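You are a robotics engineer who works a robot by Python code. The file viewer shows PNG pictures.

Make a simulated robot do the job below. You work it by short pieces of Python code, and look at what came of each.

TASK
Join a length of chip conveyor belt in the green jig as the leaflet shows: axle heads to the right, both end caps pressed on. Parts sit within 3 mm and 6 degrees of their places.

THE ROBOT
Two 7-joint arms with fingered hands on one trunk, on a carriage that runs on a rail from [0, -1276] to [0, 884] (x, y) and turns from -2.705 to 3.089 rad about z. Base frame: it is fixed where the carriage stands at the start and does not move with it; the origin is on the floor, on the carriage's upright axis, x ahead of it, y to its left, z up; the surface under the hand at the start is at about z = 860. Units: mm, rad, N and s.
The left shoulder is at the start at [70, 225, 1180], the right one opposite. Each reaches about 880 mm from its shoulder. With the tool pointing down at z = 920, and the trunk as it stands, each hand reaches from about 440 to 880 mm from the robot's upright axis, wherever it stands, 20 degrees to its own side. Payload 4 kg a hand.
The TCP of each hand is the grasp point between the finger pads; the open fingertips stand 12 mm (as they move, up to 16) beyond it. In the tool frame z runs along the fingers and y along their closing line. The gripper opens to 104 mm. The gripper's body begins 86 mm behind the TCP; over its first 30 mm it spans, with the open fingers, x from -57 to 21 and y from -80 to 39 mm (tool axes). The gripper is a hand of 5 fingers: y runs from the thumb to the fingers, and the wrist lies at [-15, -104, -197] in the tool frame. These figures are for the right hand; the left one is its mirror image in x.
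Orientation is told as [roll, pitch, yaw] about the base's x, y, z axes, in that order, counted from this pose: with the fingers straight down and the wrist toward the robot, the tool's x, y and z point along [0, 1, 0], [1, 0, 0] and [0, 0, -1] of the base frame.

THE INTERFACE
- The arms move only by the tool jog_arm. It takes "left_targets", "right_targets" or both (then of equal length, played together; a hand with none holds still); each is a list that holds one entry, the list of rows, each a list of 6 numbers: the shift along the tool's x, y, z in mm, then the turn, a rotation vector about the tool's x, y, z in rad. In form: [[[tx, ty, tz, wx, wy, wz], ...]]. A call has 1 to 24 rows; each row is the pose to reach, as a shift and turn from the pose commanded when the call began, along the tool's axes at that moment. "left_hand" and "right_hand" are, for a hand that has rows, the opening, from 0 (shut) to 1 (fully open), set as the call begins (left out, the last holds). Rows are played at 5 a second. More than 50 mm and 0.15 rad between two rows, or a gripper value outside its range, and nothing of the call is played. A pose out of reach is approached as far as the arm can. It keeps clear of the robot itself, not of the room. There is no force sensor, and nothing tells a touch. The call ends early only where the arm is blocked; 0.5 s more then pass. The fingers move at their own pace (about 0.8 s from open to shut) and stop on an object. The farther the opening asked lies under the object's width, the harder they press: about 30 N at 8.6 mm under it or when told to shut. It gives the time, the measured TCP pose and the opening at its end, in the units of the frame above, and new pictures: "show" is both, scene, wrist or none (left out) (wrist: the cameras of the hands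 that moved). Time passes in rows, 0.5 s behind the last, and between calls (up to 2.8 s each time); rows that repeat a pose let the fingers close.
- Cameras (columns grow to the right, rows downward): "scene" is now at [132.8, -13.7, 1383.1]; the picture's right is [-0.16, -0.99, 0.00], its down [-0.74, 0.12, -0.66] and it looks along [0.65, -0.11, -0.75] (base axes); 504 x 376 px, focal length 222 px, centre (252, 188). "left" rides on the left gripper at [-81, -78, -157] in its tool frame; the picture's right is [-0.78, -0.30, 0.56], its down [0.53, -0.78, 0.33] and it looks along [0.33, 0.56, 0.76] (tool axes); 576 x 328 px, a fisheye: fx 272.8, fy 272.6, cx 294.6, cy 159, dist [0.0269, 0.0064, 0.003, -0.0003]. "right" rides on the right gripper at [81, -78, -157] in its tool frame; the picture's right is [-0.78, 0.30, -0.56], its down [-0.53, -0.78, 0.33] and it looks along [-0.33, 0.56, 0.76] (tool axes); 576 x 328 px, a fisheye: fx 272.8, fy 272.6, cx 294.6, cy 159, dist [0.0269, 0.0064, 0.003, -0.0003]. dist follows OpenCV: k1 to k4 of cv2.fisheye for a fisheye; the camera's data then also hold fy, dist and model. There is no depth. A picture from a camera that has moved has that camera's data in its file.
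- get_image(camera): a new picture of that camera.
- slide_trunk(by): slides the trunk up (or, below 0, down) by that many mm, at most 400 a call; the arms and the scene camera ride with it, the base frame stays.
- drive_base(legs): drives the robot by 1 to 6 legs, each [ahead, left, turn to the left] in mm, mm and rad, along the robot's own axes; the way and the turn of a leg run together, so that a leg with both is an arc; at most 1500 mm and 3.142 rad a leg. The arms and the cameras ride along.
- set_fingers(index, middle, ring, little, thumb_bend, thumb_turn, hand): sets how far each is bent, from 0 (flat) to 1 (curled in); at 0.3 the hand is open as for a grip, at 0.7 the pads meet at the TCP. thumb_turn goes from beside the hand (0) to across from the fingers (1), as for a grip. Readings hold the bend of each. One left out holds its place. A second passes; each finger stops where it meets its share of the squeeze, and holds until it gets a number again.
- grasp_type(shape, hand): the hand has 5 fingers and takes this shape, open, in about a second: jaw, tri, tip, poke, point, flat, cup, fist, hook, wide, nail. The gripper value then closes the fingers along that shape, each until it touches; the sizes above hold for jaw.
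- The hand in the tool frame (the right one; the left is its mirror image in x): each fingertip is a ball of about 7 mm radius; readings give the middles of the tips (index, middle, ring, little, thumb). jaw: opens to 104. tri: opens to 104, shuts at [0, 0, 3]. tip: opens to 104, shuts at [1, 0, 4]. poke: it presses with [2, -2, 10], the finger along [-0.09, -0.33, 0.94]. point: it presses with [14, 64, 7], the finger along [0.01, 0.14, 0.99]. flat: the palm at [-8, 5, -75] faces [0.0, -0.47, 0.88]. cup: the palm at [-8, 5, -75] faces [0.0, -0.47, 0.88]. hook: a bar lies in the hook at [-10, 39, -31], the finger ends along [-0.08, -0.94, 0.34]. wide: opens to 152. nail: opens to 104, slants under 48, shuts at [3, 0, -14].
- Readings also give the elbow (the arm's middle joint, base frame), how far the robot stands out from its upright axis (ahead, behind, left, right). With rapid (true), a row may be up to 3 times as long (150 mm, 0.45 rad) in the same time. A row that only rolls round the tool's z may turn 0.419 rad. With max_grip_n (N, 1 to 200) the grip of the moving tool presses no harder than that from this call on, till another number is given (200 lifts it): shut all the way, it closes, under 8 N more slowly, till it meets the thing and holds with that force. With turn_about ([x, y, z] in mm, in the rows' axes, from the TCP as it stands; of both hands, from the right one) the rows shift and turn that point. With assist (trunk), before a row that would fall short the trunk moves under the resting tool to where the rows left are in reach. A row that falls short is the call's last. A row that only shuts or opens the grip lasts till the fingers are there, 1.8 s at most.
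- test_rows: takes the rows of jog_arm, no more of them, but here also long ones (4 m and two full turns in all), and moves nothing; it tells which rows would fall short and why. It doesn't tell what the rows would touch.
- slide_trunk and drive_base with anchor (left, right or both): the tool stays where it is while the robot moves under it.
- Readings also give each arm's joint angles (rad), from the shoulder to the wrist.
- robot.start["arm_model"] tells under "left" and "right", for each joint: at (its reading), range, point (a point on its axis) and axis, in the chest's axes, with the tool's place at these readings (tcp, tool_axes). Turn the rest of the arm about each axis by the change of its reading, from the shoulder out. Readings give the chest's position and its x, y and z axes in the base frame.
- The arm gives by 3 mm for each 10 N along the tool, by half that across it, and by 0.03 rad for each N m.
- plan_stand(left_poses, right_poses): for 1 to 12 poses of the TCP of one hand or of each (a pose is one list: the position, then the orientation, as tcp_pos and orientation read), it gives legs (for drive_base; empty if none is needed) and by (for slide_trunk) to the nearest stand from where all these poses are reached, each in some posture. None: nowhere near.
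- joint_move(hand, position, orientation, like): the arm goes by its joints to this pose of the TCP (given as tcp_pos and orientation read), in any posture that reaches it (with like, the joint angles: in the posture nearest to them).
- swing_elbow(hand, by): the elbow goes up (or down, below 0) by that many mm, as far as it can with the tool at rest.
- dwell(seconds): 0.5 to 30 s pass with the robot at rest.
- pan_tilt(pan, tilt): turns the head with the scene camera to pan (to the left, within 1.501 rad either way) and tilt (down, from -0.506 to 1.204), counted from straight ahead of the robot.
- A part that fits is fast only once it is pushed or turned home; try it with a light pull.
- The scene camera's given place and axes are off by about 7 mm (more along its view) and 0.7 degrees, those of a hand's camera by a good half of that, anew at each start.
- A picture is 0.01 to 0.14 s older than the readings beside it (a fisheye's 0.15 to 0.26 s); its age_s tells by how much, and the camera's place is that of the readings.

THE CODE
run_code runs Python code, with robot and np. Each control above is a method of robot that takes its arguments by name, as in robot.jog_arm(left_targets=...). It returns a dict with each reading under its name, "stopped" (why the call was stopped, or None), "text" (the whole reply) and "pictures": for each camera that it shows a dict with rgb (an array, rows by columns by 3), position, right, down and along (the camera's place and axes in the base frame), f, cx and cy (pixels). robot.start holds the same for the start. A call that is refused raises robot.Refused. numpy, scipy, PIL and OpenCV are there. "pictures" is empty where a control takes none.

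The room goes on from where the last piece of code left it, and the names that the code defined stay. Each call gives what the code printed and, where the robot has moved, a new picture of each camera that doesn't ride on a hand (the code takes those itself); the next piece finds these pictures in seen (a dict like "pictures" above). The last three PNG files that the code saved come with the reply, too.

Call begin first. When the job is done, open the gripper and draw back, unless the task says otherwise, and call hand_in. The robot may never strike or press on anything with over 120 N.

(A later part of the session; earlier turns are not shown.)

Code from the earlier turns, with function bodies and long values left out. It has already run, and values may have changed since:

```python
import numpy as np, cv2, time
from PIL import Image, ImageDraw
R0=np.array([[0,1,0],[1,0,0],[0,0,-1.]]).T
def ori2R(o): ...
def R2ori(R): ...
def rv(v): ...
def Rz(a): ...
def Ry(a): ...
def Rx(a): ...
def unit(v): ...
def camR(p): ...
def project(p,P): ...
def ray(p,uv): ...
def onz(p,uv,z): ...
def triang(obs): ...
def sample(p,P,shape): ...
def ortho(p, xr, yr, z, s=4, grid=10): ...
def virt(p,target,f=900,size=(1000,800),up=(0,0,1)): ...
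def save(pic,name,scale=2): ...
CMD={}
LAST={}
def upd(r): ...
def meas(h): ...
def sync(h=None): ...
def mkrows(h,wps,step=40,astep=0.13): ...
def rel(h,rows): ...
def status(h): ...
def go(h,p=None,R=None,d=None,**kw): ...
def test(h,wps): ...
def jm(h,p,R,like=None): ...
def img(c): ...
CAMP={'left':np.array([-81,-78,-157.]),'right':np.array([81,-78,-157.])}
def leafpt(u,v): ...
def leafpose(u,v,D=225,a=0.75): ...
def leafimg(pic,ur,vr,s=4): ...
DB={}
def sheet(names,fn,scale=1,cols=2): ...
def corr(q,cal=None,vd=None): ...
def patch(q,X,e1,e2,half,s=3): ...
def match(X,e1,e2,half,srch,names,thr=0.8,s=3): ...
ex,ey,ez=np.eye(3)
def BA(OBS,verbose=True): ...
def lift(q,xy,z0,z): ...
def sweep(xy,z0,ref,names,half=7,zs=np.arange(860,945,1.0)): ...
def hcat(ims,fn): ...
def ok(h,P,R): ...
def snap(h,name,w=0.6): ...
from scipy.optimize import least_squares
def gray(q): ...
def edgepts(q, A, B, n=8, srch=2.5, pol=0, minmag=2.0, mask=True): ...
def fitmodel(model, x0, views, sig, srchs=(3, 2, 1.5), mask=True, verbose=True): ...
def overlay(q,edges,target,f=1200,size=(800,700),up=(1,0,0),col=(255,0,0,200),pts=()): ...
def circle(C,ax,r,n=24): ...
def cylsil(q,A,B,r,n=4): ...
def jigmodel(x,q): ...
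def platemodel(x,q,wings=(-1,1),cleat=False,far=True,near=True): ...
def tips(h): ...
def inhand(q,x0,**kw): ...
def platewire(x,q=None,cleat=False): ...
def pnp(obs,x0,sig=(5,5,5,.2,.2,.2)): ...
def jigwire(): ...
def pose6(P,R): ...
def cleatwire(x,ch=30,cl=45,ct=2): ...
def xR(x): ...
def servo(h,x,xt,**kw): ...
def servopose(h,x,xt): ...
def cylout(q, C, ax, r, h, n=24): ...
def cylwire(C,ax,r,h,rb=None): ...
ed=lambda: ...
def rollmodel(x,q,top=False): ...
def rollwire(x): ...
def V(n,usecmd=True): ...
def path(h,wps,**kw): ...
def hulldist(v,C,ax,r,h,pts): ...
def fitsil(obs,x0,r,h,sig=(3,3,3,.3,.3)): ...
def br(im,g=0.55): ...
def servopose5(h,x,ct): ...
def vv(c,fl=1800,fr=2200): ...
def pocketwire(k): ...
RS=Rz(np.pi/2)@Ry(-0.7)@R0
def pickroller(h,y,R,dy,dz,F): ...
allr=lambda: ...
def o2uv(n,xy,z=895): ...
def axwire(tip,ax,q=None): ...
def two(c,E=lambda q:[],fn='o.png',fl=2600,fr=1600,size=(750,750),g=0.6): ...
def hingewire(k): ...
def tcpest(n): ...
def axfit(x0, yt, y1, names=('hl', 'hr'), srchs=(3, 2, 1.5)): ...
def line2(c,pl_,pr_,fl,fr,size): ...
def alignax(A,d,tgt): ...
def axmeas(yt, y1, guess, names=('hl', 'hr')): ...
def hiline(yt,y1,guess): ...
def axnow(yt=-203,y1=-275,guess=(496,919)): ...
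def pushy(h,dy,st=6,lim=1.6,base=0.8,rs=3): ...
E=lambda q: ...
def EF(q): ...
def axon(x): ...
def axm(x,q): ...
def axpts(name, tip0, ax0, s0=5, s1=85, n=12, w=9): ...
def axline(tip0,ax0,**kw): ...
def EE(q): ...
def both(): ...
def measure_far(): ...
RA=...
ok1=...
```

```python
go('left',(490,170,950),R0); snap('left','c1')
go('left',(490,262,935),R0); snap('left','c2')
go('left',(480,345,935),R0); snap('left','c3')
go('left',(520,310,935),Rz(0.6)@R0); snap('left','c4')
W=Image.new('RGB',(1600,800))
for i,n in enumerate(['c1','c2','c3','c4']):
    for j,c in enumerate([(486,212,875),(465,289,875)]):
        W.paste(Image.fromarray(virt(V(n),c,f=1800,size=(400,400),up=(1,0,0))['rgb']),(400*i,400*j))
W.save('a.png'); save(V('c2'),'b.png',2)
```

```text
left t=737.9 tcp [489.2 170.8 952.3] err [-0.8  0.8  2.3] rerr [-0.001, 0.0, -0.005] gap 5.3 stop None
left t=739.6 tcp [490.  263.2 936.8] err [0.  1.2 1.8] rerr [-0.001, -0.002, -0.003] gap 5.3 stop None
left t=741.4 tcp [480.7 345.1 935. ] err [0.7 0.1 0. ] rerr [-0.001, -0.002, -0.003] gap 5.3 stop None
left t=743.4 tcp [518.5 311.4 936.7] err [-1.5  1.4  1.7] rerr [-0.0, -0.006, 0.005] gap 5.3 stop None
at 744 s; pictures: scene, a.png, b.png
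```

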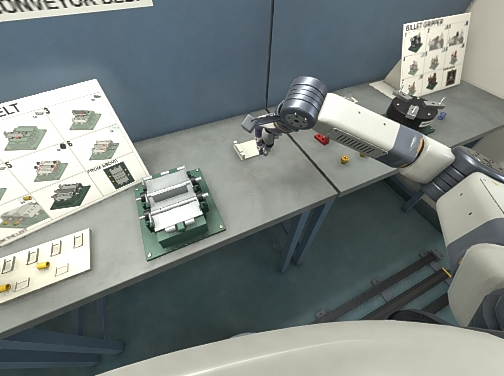

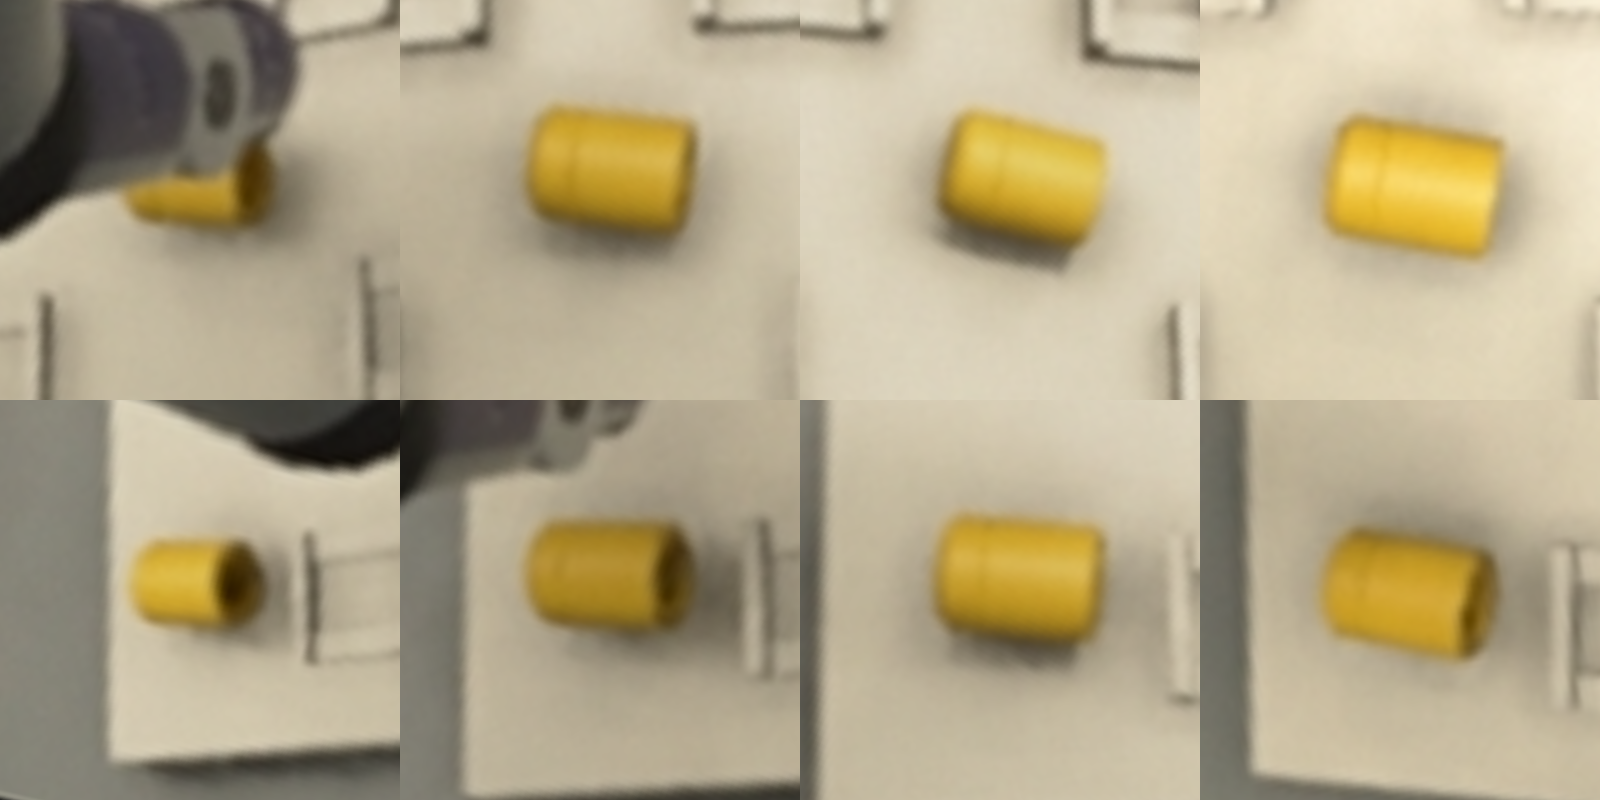

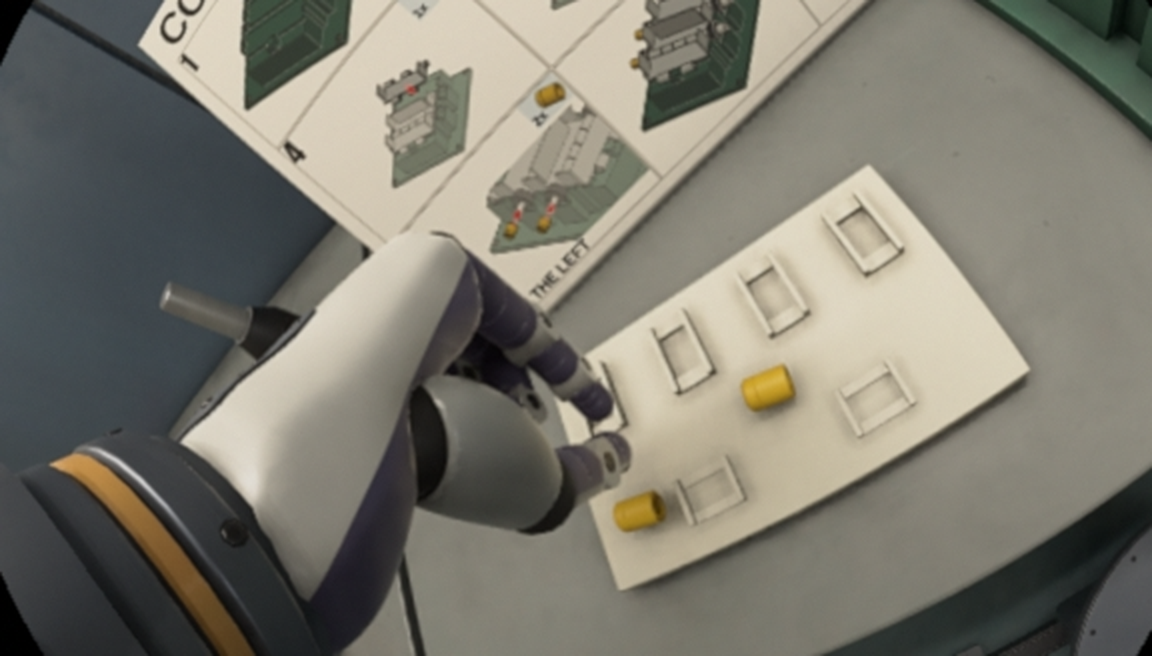

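```python
def yel(rgb):
    a=rgb.astype(float); return (a[...,0]-a[...,2])/(a[...,0]+8)
def capobs(name,c,f=1800,size=400,th=0.55):
    v=virt(V(name),c,f=f,size=(size,size),up=(1,0,0)); m=(yel(v['rgb'])>th).astype(np.uint8)
    n,lab,st,cen=cv2.connectedComponentsWithStats(m)
    k=1+np.argmax(st[1:,4]); pts=np.argwhere(lab==k)[:,::-1].astype(float)
    return v,cv2.convexHull(pts.astype(np.float32))[:,0]
DIRS=np.array([[np.cos(t),np.sin(t)] for t in np.linspace(0,2*np.pi,48,endpoint=False)])
def cappts(C,a,r,L,c0=0.8,c1=1.8):
    a=unit(a); u=unit(np.cross(a,ez)); w=np.cross(a,u); t=np.linspace(0,2*np.pi,48,endpoint=False)
    ring=np.outer(np.cos(t),u)+np.outer(np.sin(t),w)
    return np.vstack([C+a*L/2+(r-c0)*ring,C+a*(L/2-c0)+r*ring,C-a*(L/2-c1)+r*ring,C-a*L/2+(r-c1)*ring])
def capdir(yaw,pit): return Rz(yaw)@Rx(pit)@(-ey)    # points to the open end
def capfit(obs,x0,sig):
    x0=np.array(x0,float); sig=np.array(sig,float)
    def f(x):
        P=cappts(x[:3],capdir(x[3],x[4]),x[5],x[6]); res=[]
        for v,h in obs:
            sc=np.linalg.norm(x[:3]-v['position'])/v['f']
            res.append(((project(v,P)@DIRS.T).max(0)-(h@DIRS.T).max(0))*sc/0.3)
        return np.r_[np.concatenate(res),(x-x0)/sig]
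    s=least_squares(f,x0,x_scale=sig,loss='soft_l1'); print('cap',np.round(s.x,3).tolist(),'rms mm',round(float(np.sqrt(np.mean(s.fun[:-7]**2))*0.3),2)); return s.x
def capwire(x):
    a=capdir(x[3],x[4]); C=x[:3]
    return circle(C+a*x[6]/2,a,x[5]-0.8)+circle(C+a*x[6]/2,a,4.3)+circle(C-a*(x[6]/2-1.8),a,x[5])
oA=[capobs(n,(486,212,875)) for n in('c2','c3','c4')]; oB=[capobs(n,(465,289,875)) for n in('c1','c2','c3','c4')]
xA=capfit(oA,[486,212,876,-0.15,0,7.5,20],[5,5,5,.3,.01,1,2]); xB=capfit(oB,[465,289,876,-0.1,0,7.5,20],[5,5,5,.3,.01,1,2])
hcat([overlay(V(n),capwire(x),x[:3],f=2500,size=(400,400)) for n,x in(('c2',xA),('c4',xA),('c1',xB),('c3',xB))],'a.png')
```

```text
cap [488.037, 210.178, 879.238, -0.168, -0.002, 6.9, 19.101] rms mm 0.32
cap [466.864, 285.94, 879.911, -0.129, -0.004, 6.739, 19.327] rms mm 0.32
at 744 s; pictures: a.png
```

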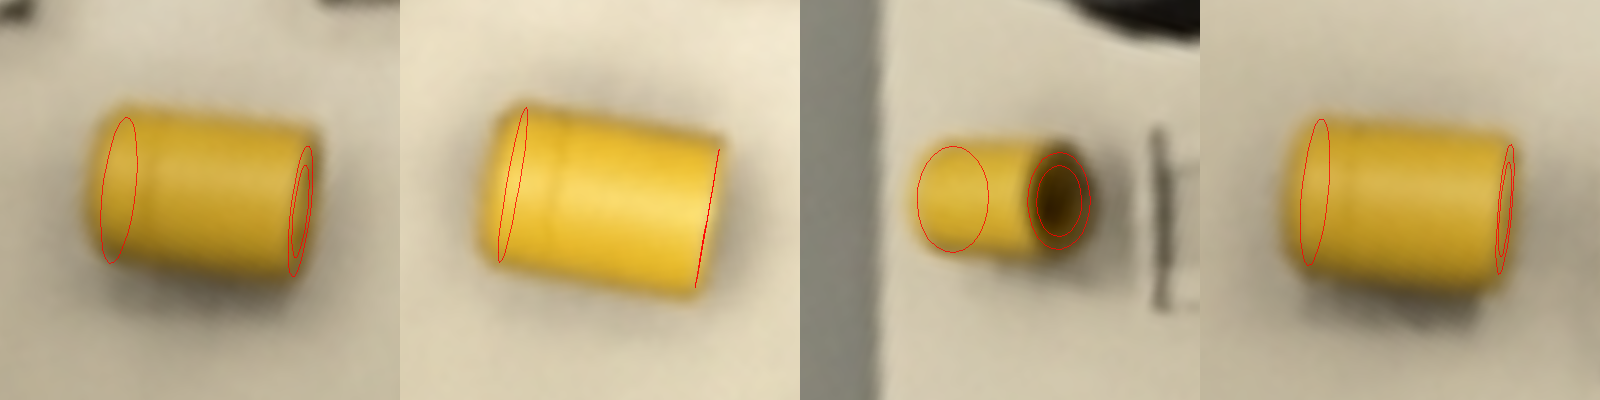

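```python
go('left',(488,215,920),Rz(-0.168)@R0)
upd(robot.grasp_type(shape='nail',hand='left'))
go('left',d=(0,0,0),grip=0.26); upd(robot.dwell(seconds=0.5)); print(LAST['left_fingertips'])
RCA=Rz(-0.168)@R0
PCA=np.array([488.3,210.1,0])+4.8*(Rz(-0.168)@ey)+np.array([0.5,-0.8,865.6])
go('left',PCA+[0,0,14],RCA,step=14); snap('left','c5')
go('left',PCA+[0,0,4],RCA,step=5)
go('left',PCA,RCA,step=2); snap('left','c6')
T=tips('left'); print(np.round(T[[0,4]],1))
oA2=oA+[capobs('c5',xA[:3])]
xA[5]=7.5; xA[6]=20.3
def EE(q): return capwire(xA)+sum([circle(T[i],q['position']-T[i],7) for i in(0,4)],[])
hcat([br(overlay(V('c5'),capwire(xA),xA[:3],f=2000,size=(700,700))),br(overlay(V('c6'),EE(V('c6')),xA[:3],f=2000,size=(700,700)))],'a.png')
```

```text
left t=745.6 tcp [488.  215.7 920.8] err [0.  0.7 0.8] rerr [0.002, -0.002, -0.003] gap 5.3 stop None
left t=748.7 tcp [487.9 216.  920.8] err [-0.1  1.   0.8] rerr [0.001, 0.002, -0.0] gap 28.2 stop None
[[-3.7, 21.3, -13.8], [8.8, -3.9, -46.4], [24.9, -6.9, -55.4], [35.9, -7.0, -61.7], [-1.7, -22.2, -14.9]]
left t=750.2 tcp [489.8 213.3 880.9] err [ 0.2  -0.73  1.3 ] rerr [0.001, 0.002, -0.002] gap 27.6 stop None
left t=751.6 tcp [489.2 214.3 870.6] err [-0.4   0.27  1.  ] rerr [0.001, 0.002, -0.0] gap 27.6 stop None
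left t=752.3 tcp [489.4 213.1 866.4] err [-0.2  -0.93  0.8 ] rerr [0.001, 0.002, -0.0] gap 27.6 stop None
[[509.7 206.1 880.2]
 [467.2 215.3 881.3]]
at 753 s; pictures: scene, a.png
```

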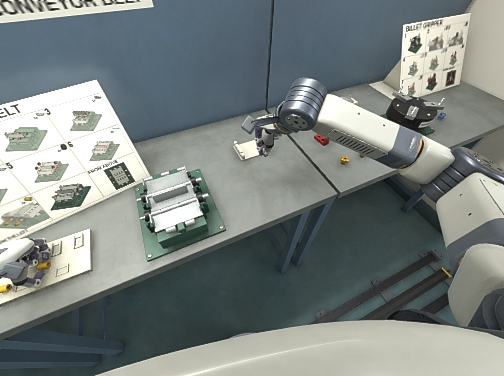

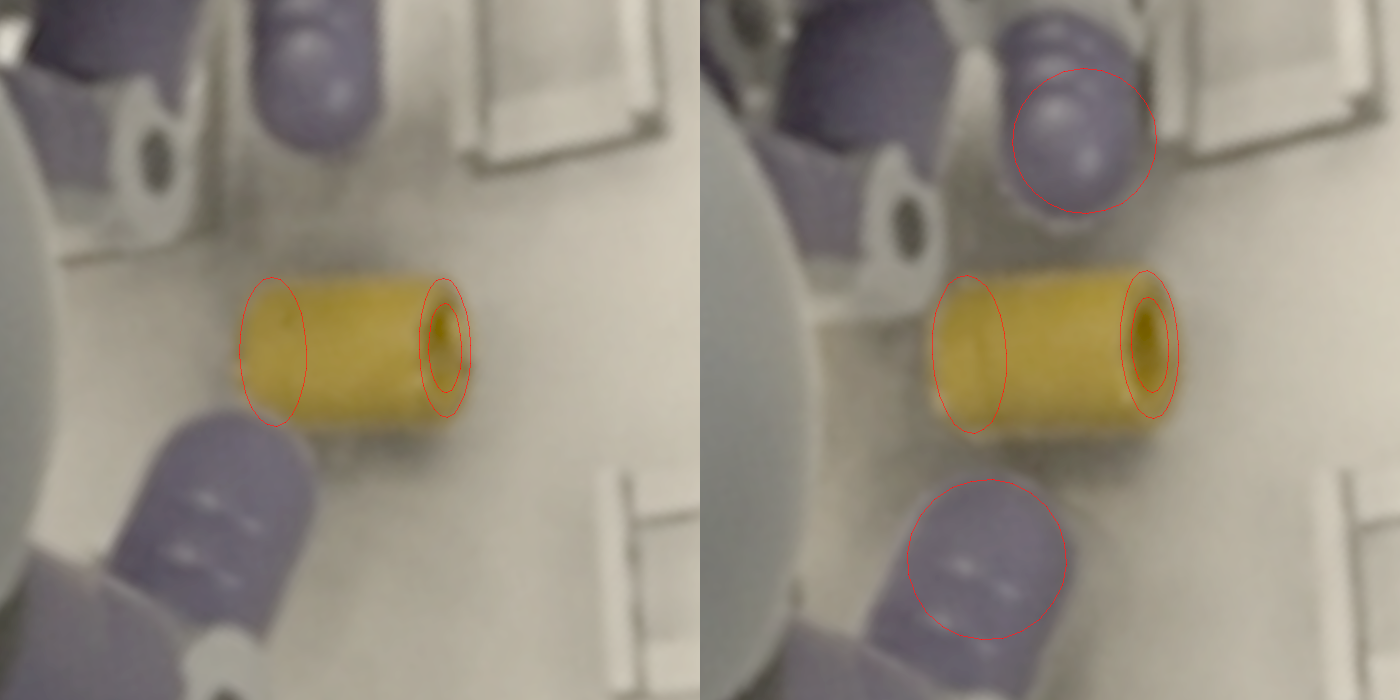

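```python
go('left',d=(0,0,0.9),step=1)
go('left',d=(0,0,0),grip=0.0,max_grip_n=4); upd(robot.dwell(seconds=0.5)); print(LAST['left_finger_gap'],LAST['left_fingertips'])
snap('left','g0',w=0.5)
go('left',d=(0,0,6),step=3); snap('left','g1',w=0.5); print(LAST['left_finger_gap'],LAST['left_fingertips'])
snap('left','g2',w=3); print(LAST['left_finger_gap'],LAST['left_fingertips'])
def handview(n,h='left',c=(-3,-2,-12),f=2000,size=(500,500)):
    # picture in hand-fixed coordinates, centred on a tool point
    q=V(n); p,R=CMD[h]
    Rc=camR(q); 
    if h=='left': Ct=np.array([[-0.78,-0.30,0.56],[0.53,-0.78,0.33],[0.33,0.56,0.76]]).T
    else: Ct=np.array([[-0.78,0.30,-0.56],[-0.53,-0.78,0.33],[-0.33,0.56,0.76]]).T
    u,s,vt=np.linalg.svd(Ct); Ct=u@vt
    Rt=Rc@Ct.T; pt=q['position']-Rt@CAMP[h]
    return Image.fromarray(virt(q,pt+Rt@np.array(c,float),f=f,size=size,up=Rt@ey)['rgb'])
hcat([br(handview(n)) for n in('g0','g1','g2')],'a.png')
```

```text
left t=753.4 tcp [489.1 213.7 868.3] err [-0.5  -0.33  1.8 ] rerr [0.001, 0.002, -0.0] gap 27.6 stop None
left t=754.8 tcp [489.1 213.7 868.3] err [-0.5  -0.33  1.8 ] rerr [0.001, 0.002, -0.0] gap 10.9 stop None
9.2 [[-2.4, 11.0, -14.8], [9.1, -4.4, -53.6], [24.4, -5.8, -61.1], [35.6, -7.2, -67.2], [-2.8, -13.4, -14.9]]
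left t=756.4 tcp [488.2 215.4 873.8] err [-1.4   1.37  1.3 ] rerr [0.001, 0.002, -0.0] gap 9.1 stop None
9.1 [[-2.4, 11.0, -14.8], [9.0, -3.6, -54.9], [25.3, -6.0, -62.5], [36.6, -5.5, -68.0], [-2.8, -13.4, -14.9]]
9.1 [[-2.4, 11.0, -14.8], [9.0, -3.6, -54.9], [25.3, -6.0, -62.5], [36.6, -5.5, -68.0], [-2.8, -13.4, -14.9]]
at 760 s; pictures: scene, a.png
```

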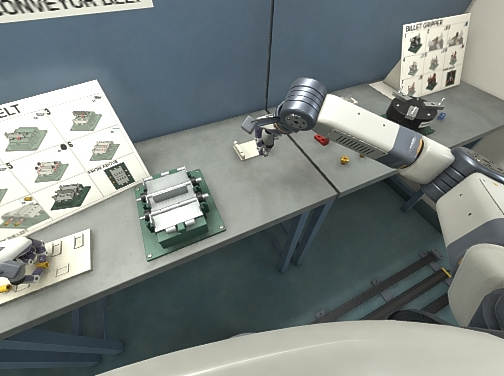

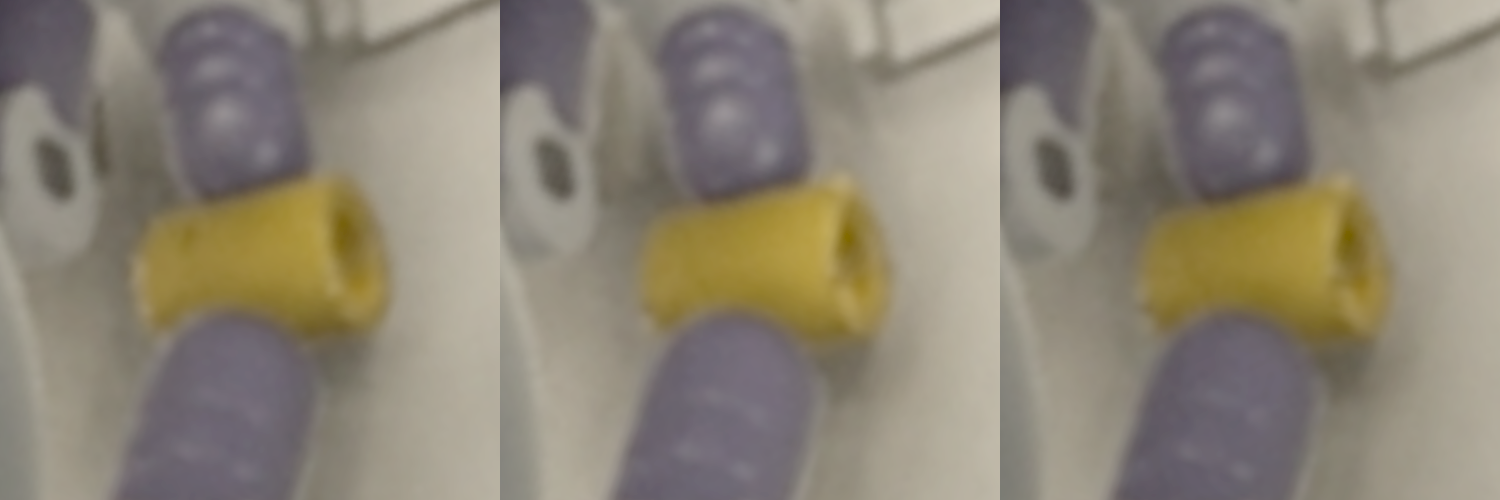

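```python
print(np.round(RS,2))
path('left',[(CMD['left'][0]+[0,0,45],RCA),((496,100,925),R0),((496,12,925),R0)],step=25)
for R_,P_ in ((Rz(0.3)@Ry(-1.0)@R0,(470,-135,1015)),(Rz(0.5)@Ry(-0.9)@R0,(470,-130,1005)),(Rz(0.6)@Ry(-0.7)@R0,(450,-150,985))):
    print('cam',np.round(np.array(P_)+R_@CAMP['right']),'wrist',np.round(np.array(P_)+R_@np.array([-15,-104,-197])))
    test('right',[((500,-280,1010),R_),(P_,R_)])
```

```text
[[-1.    0.    0.  ]
 [ 0.    0.76  0.64]
 [ 0.    0.64 -0.76]]
left t=762.5 tcp [495.   11.3 925.1] err [-1.  -0.7  0.1] rerr [0.003, -0.003, -0.003] gap 9.1 stop None
cam [ 280. -109. 1034.] wrist [ 262. -215. 1034.]
every row is in reach
right fingertips at the last pose, as now bent (base frame): [[472.0, -125.0, 1017.0], [476.0, -141.0, 1017.0], [422.0, -176.0, 1049.0], [420.0, -189.0, 1050.0], [469.0, -135.0, 1011.0]]
cam [ 281. -141. 1041.] wrist [ 285. -248. 1046.]
every row is in reach
right fingertips at the last pose, as now bent (base frame): [[469.0, -120.0, 1007.0], [478.0, -135.0, 1007.0], [434.0, -177.0, 1044.0], [435.0, -191.0, 1046.0], [469.0, -130.0, 1001.0]]
cam [ 272. -174. 1055.] wrist [ 288. -279. 1069.]
every row is in reach
right fingertips at the last pose, as now bent (base frame): [[448.0, -140.0, 986.0], [458.0, -154.0, 986.0], [426.0, -196.0, 1034.0], [429.0, -209.0, 1037.0], [448.0, -151.0, 981.0]]
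at 763 s; pictures: scene
```

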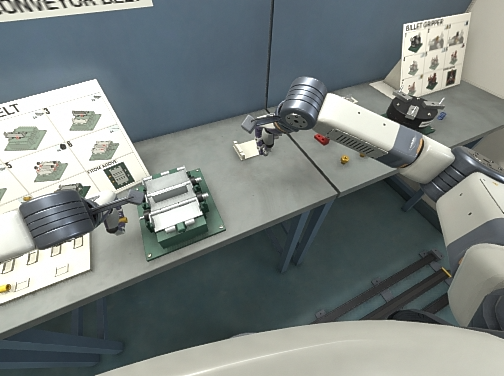

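```python
RV=Rz(0.45)@Ry(-1.0)@R0; PV=np.array([450,-155,985.])
path('right',[((490,-290,1005),RV),(PV,RV)],step=30)
both()
save(V('hr'),'b.png',2)
cg=meas('left')[0]+R0@np.array([-3.5,-1.2,-12])
print(cg)
def two2(c,E=lambda q:[],fn='a.png',fl=2000,fr=2600,size=(750,750)):
    hcat([br(overlay(V('hl'),E(V('hl')),c,f=fl,size=size,up=(1,0,0))),br(overlay(V('hr'),E(V('hr')),c,f=fr,size=size,up=(0,0,1)))],fn)
two2((496,-8,928))
```

```text
right t=765.9 tcp [ 450.6 -154.8  987.3] err [0.6 0.2 2.3] rerr [0.001, 0.004, -0.004] gap 0.0 stop None
[492.9   8.6 937.1]
at 766 s; pictures: scene, b.png, a.png
```

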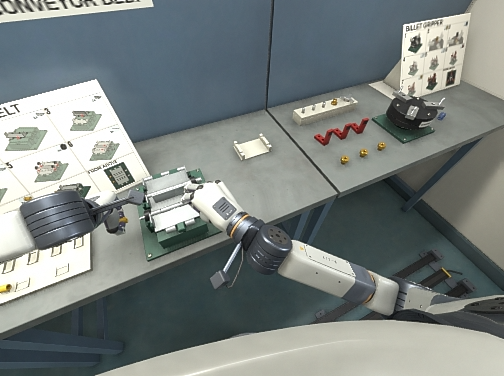

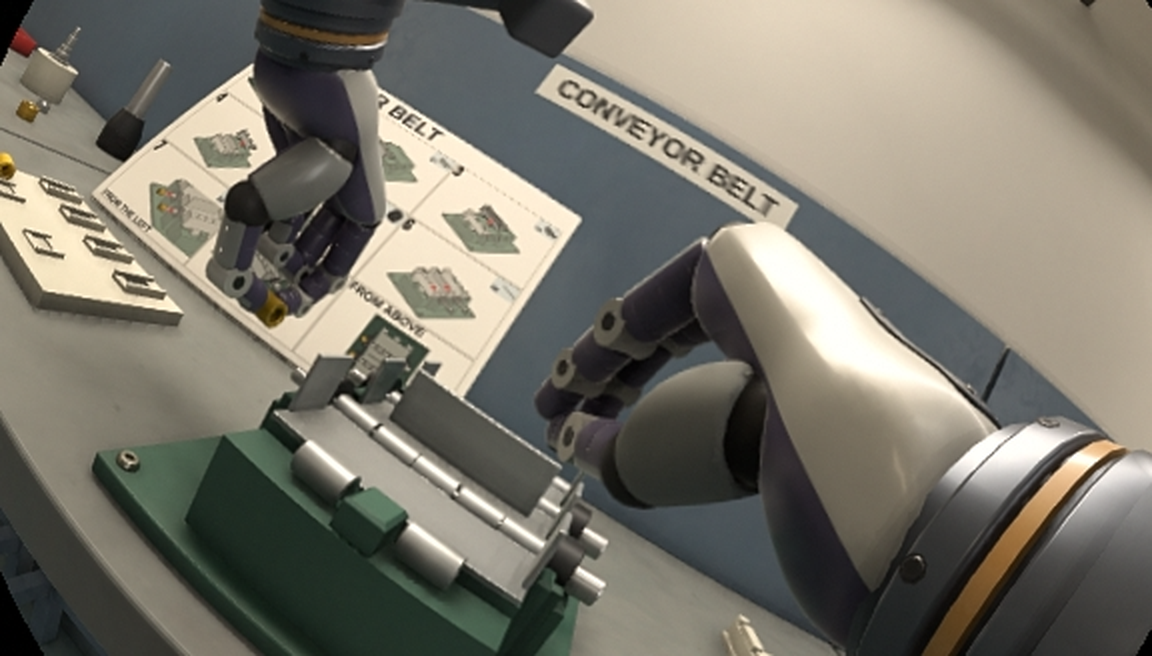

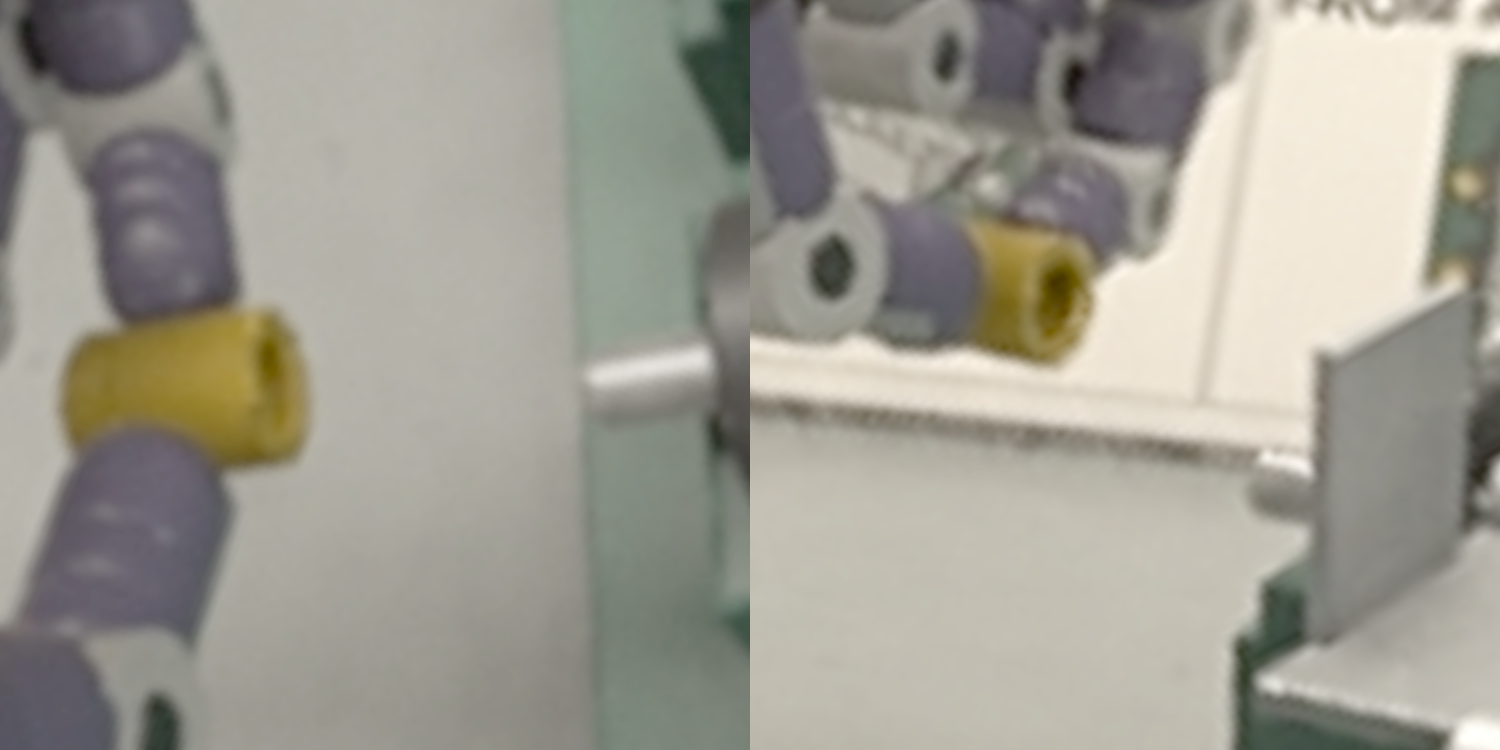

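```python
def capobs2(name,c,f=2000,size=360,up=(1,0,0),dirs=None):
    v=virt(V(name),c,f=f,size=(size,size),up=up); a=v['rgb'].astype(float); y=a[...,0]-a[...,2]
    lev=np.median(y[y>0.6*y.max()]); m=(y>0.5*lev+6).astype(np.uint8)
    n,lab,st,cen=cv2.connectedComponentsWithStats(m)
    k=1+np.argmax(st[1:,4]); pts=np.argwhere(lab==k)[:,::-1].astype(np.float32)
    return v,cv2.convexHull(pts)[:,0],(np.ones(48,bool) if dirs is None else dirs)
def capfit2(obs,x0,sig,verbose=True):
    x0=np.array(x0,float); sig=np.array(sig,float)
    def f(x):
        P=cappts(x[:3],capdir(x[3],x[4]),x[5],x[6]); res=[]
        for v,h,k in obs:
            sc=np.linalg.norm(x[:3]-v['position'])/v['f']
            res.append((((project(v,P)@DIRS.T).max(0)-(h@DIRS.T).max(0))*sc/0.25)[k])
        return np.r_[np.concatenate(res),(x-x0)/sig]
    s=least_squares(f,x0,x_scale=sig,loss='soft_l1'); x=s.x
    if verbose: print('cap',np.round(x,3).tolist(),'rms mm',round(float(np.sqrt(np.mean(s.fun[:-7]**2))*0.25),2),'mouth',np.round(x[:3]+capdir(x[3],x[4])*x[6]/2,1))
    return x
x=capfit2([capobs2(n,xB[:3]) for n in('c1','c2','c3','c4')],xB,[5,5,5,.3,.01,1,2])
x=capfit2([capobs2(n,xA[:3]) for n in('c2','c3','c4','c6')],xA,[5,5,5,.3,.01,1,2])
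KR=DIRS[:,0]>-0.05
def capnow(c):
    return capfit2([capobs2('hl',c),capobs2('hr',c,f=2600,up=(0,0,1),dirs=KR)],[c[0],c[1],c[2],0,0,7.4,20.0],[5,5,5,.3,.3,.1,.2])
xc=capnow(cg)
def capE(x,q):
    a=capdir(x[3],x[4]); return capwire(x)+cylsil(q,x[:3]-a*8,x[:3]+a*9,x[5])
def tipE(T,q): return circle(T,ey,3.2)+circle(T-ey*0.9,ey,4)+cylsil(q,T-ey*0.9,T-ey*16,4)
TN=np.array([495.7,-25.3,918.3])
two2((496,-8,928),E=lambda q:capE(xc,q)+tipE(TN,q))
```

```text
cap [466.947, 285.8, 882.09, -0.12, -0.078, 6.845, 19.088] rms mm 0.69 mouth [465.8 276.4 882.8]
cap [488.147, 210.059, 879.441, -0.168, 0.004, 7.103, 19.982] rms mm 0.47 mouth [486.5 200.2 879.4]
cap [493.394, 6.573, 936.927, -0.026, 0.036, 6.919, 20.075] rms mm 4.44 mouth [493.1  -3.5 936.6]
at 766 s; pictures: a.png
```

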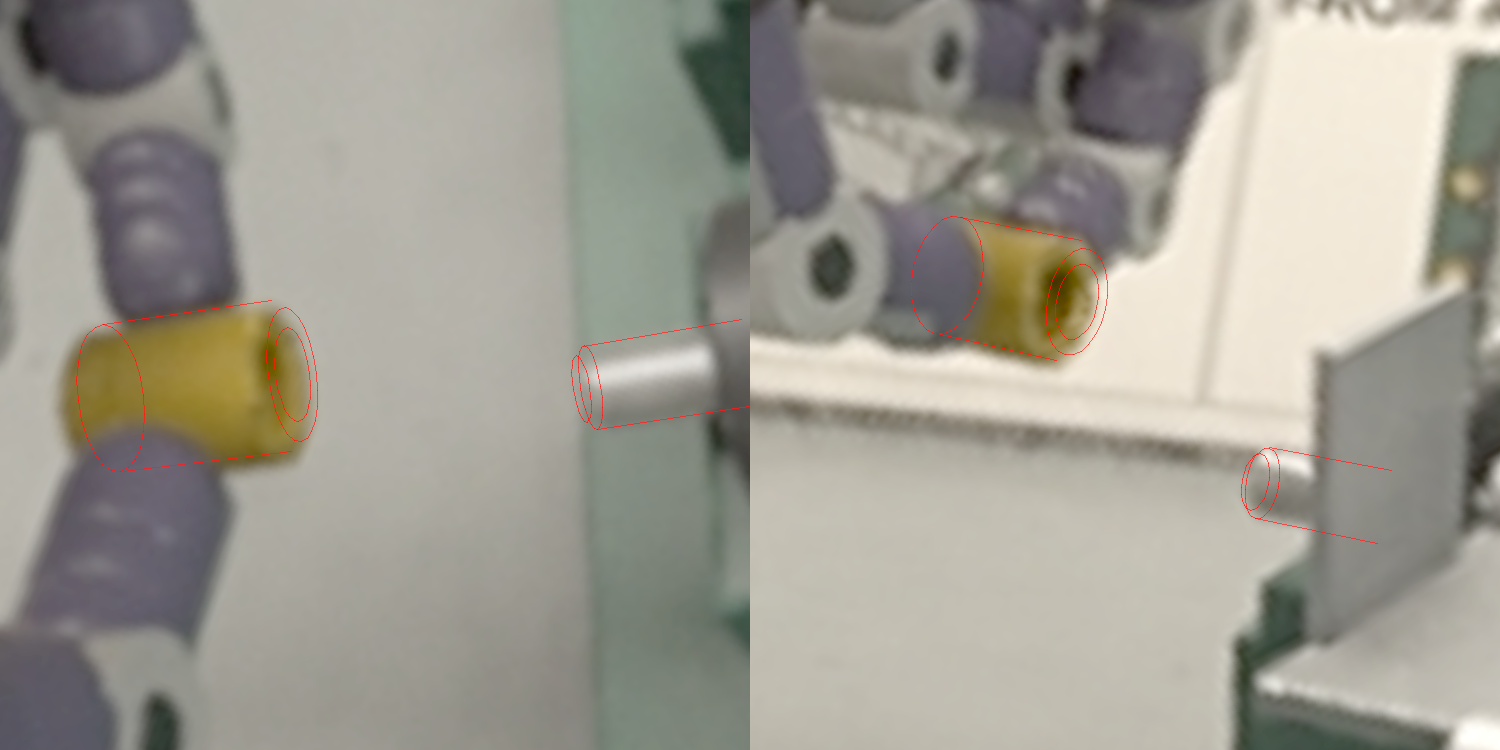

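```python
def capobs2(name,c,f=2000,size=360,up=(1,0,0),dirs=None,th=0.42):
    v=virt(V(name),c,f=f,size=(size,size),up=up); m=(yel(v['rgb'])>th).astype(np.uint8)
    n,lab,st,cen=cv2.connectedComponentsWithStats(m)
    k=1+np.argmax(st[1:,4]); pts=np.argwhere(lab==k)[:,::-1].astype(np.float32)
    return v,cv2.convexHull(pts)[:,0],(np.ones(48,bool) if dirs is None else dirs)
def capnow(c,**kw):
    o=[capobs2('hl',c,**kw),capobs2('hr',c,f=2600,up=(0,0,1),dirs=KR,**kw)]
    return capfit2(o,[c[0],c[1],c[2],0,0,7.3,20.0],[5,5,5,.3,.3,.3,.5])
for th in(0.35,0.5,0.42): xc=capnow(cg,th=th)
two2((496,-8,928),E=lambda q:capE(xc,q)+tipE(TN,q))
```

```text
cap [492.585, 7.072, 937.373, -0.032, 0.06, 7.099, 19.65] rms mm 0.52 mouth [492.3  -2.7 936.8]
cap [492.89, 7.592, 936.719, -0.063, 0.038, 6.665, 19.203] rms mm 0.51 mouth [492.3  -2.  936.4]
cap [492.729, 7.328, 937.037, -0.05, 0.046, 6.908, 19.431] rms mm 0.51 mouth [492.2  -2.4 936.6]
at 766 s; pictures: a.png
```

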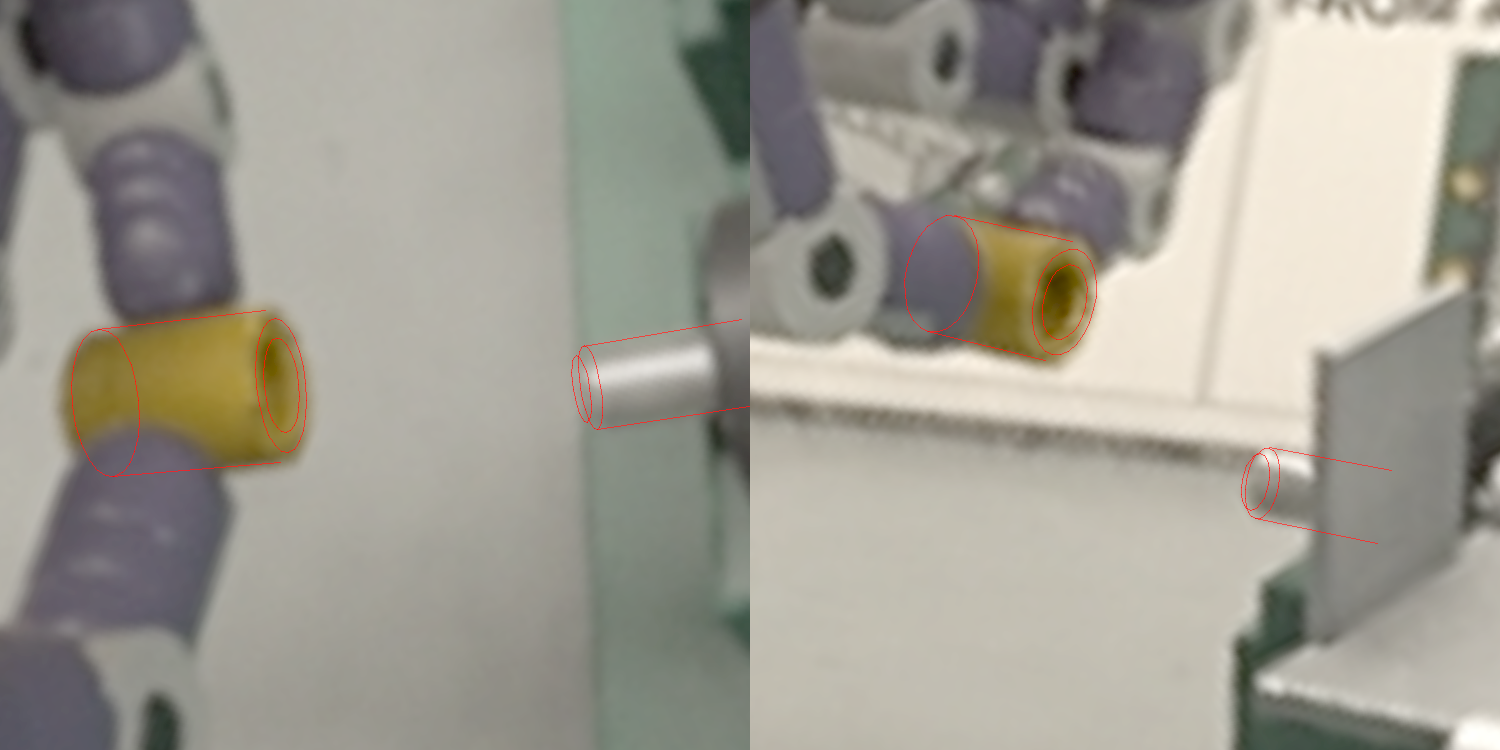

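```python
def capmove(xc,mouth_t,gain=0.6,**kw):
    m=xc[:3]+capdir(xc[3],xc[4])*xc[6]/2
    dR=Rx(-gain*xc[4])@Rz(-gain*xc[3]); p,R=CMD['left']
    P=np.array(mouth_t,float)+dR@(p-m)
    go('left',P,dR@R,**kw)
    return np.array(mouth_t,float)+ey*xc[6]/2
cg=capmove(xc,(495.7,-20.5,918.5),step=7)
both(); xc=capnow(cg,th=0.38)
two2((496,-20,919),E=lambda q:capE(xc,q)+tipE(TN,q),fl=3000,fr=4000)
two2((496,-20,919),fl=3000,fr=4000,fn='b.png')
```

```text
left t=767.5 tcp [496.8  -6.1 906.9] err [-2.22  0.25  0.39] rerr [0.0, 0.003, -0.005] gap 8.5 stop None
cap [495.923, -9.869, 918.794, -0.005, 0.051, 7.014, 19.432] rms mm 0.5 mouth [495.9 -19.6 918.3]
at 768 s; pictures: scene, a.png, b.png
```

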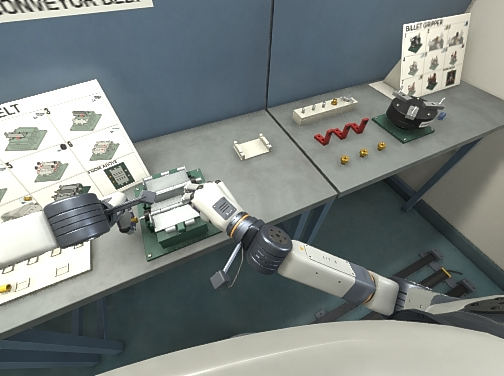

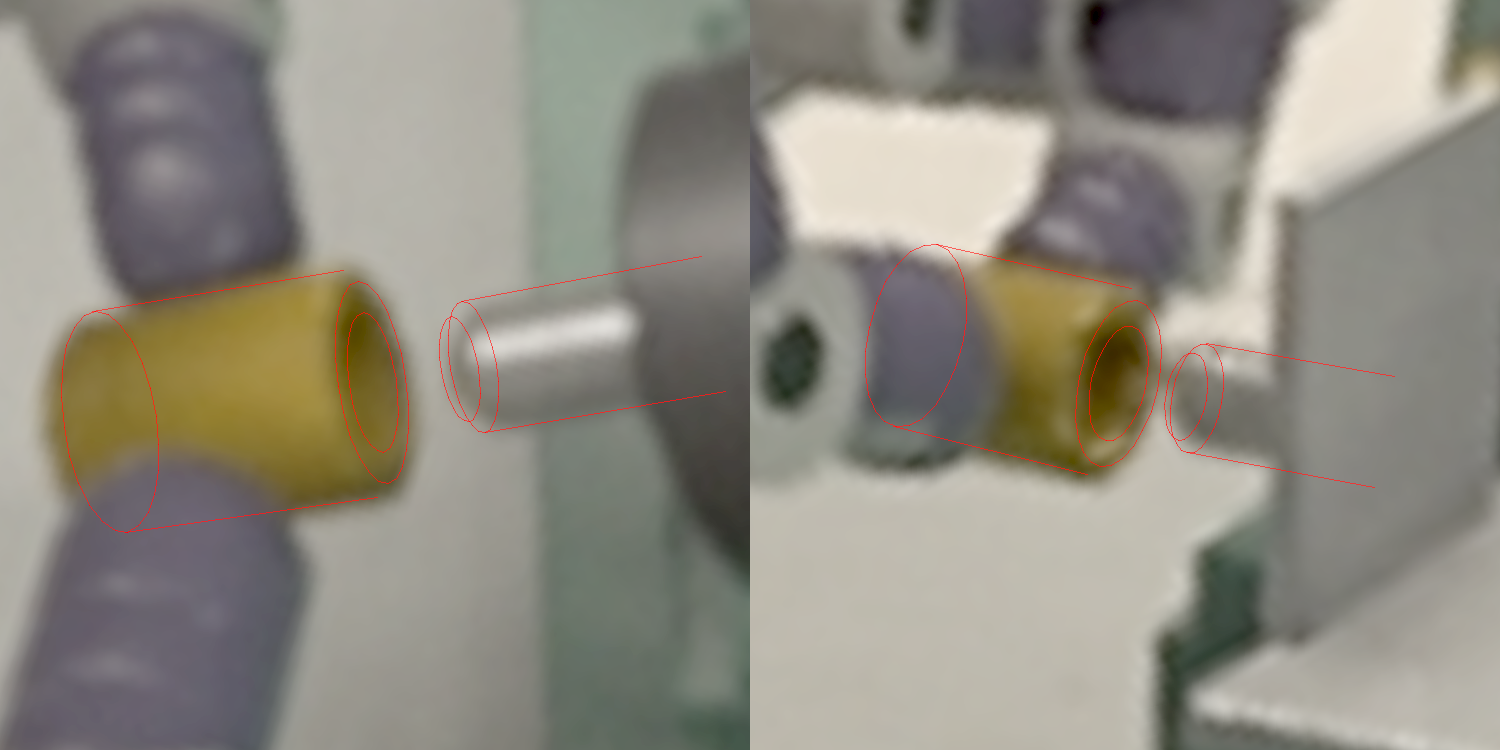

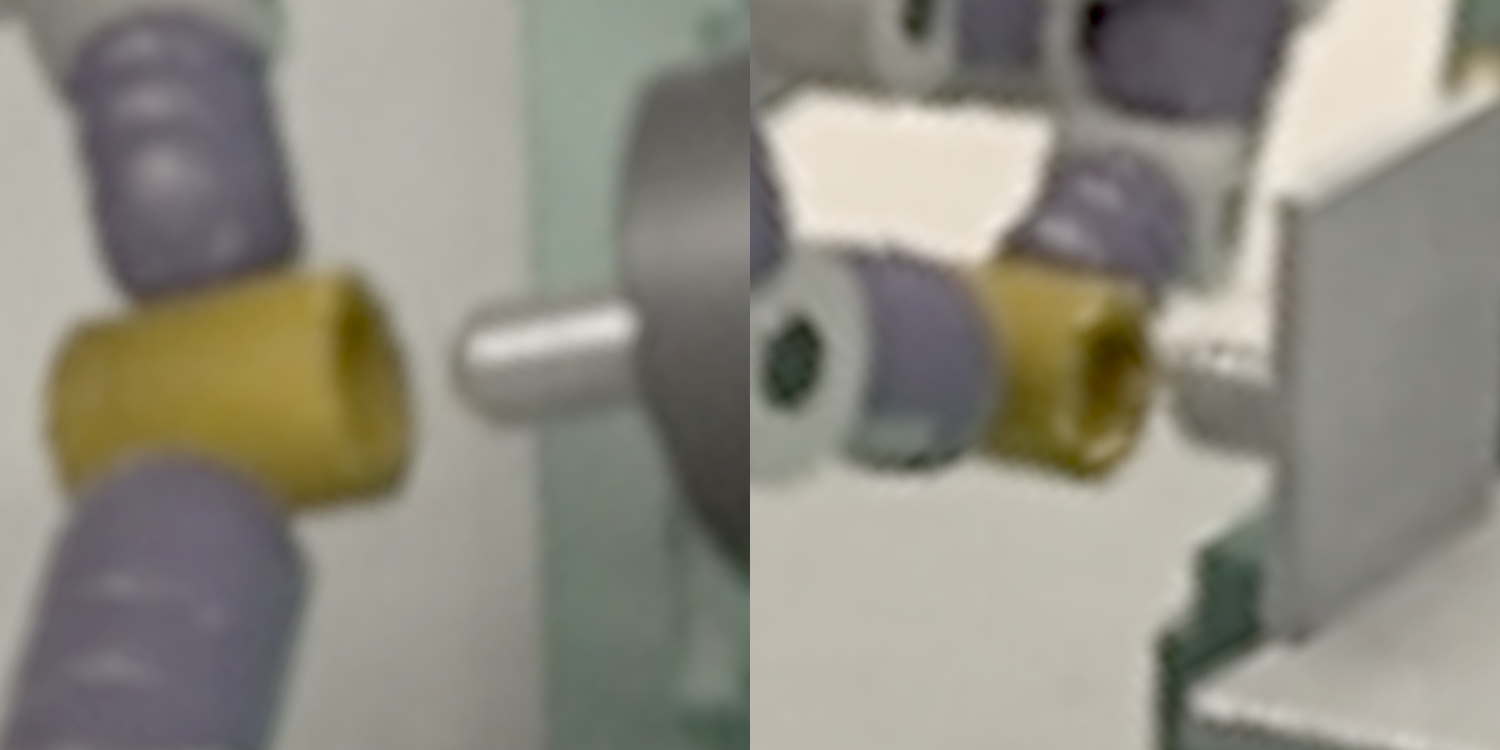

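```python
DB['hr0']=DB['hr']
go('left',d=(-0.1,-12,0.1),step=2.5)
both()
two2((496,-28,919),fl=3000,fr=4000,fn='b.png')
HE=lambda q,y=-205.5: circle(np.array([495.7,y,918.5]),ey,7.5)
hcat([br(overlay(V(n),HE(V(n)),(496,-200,919),f=2500,size=(700,500),up=(0,0,1))) for n in('hr0','hr')],'a.png')
```

```text
left t=769.4 tcp [499.1 -18.1 907.3] err [0.18 0.25 0.69] rerr [0.002, -0.002, -0.002] gap 8.5 stop None
at 770 s; pictures: scene, b.png, a.png
```

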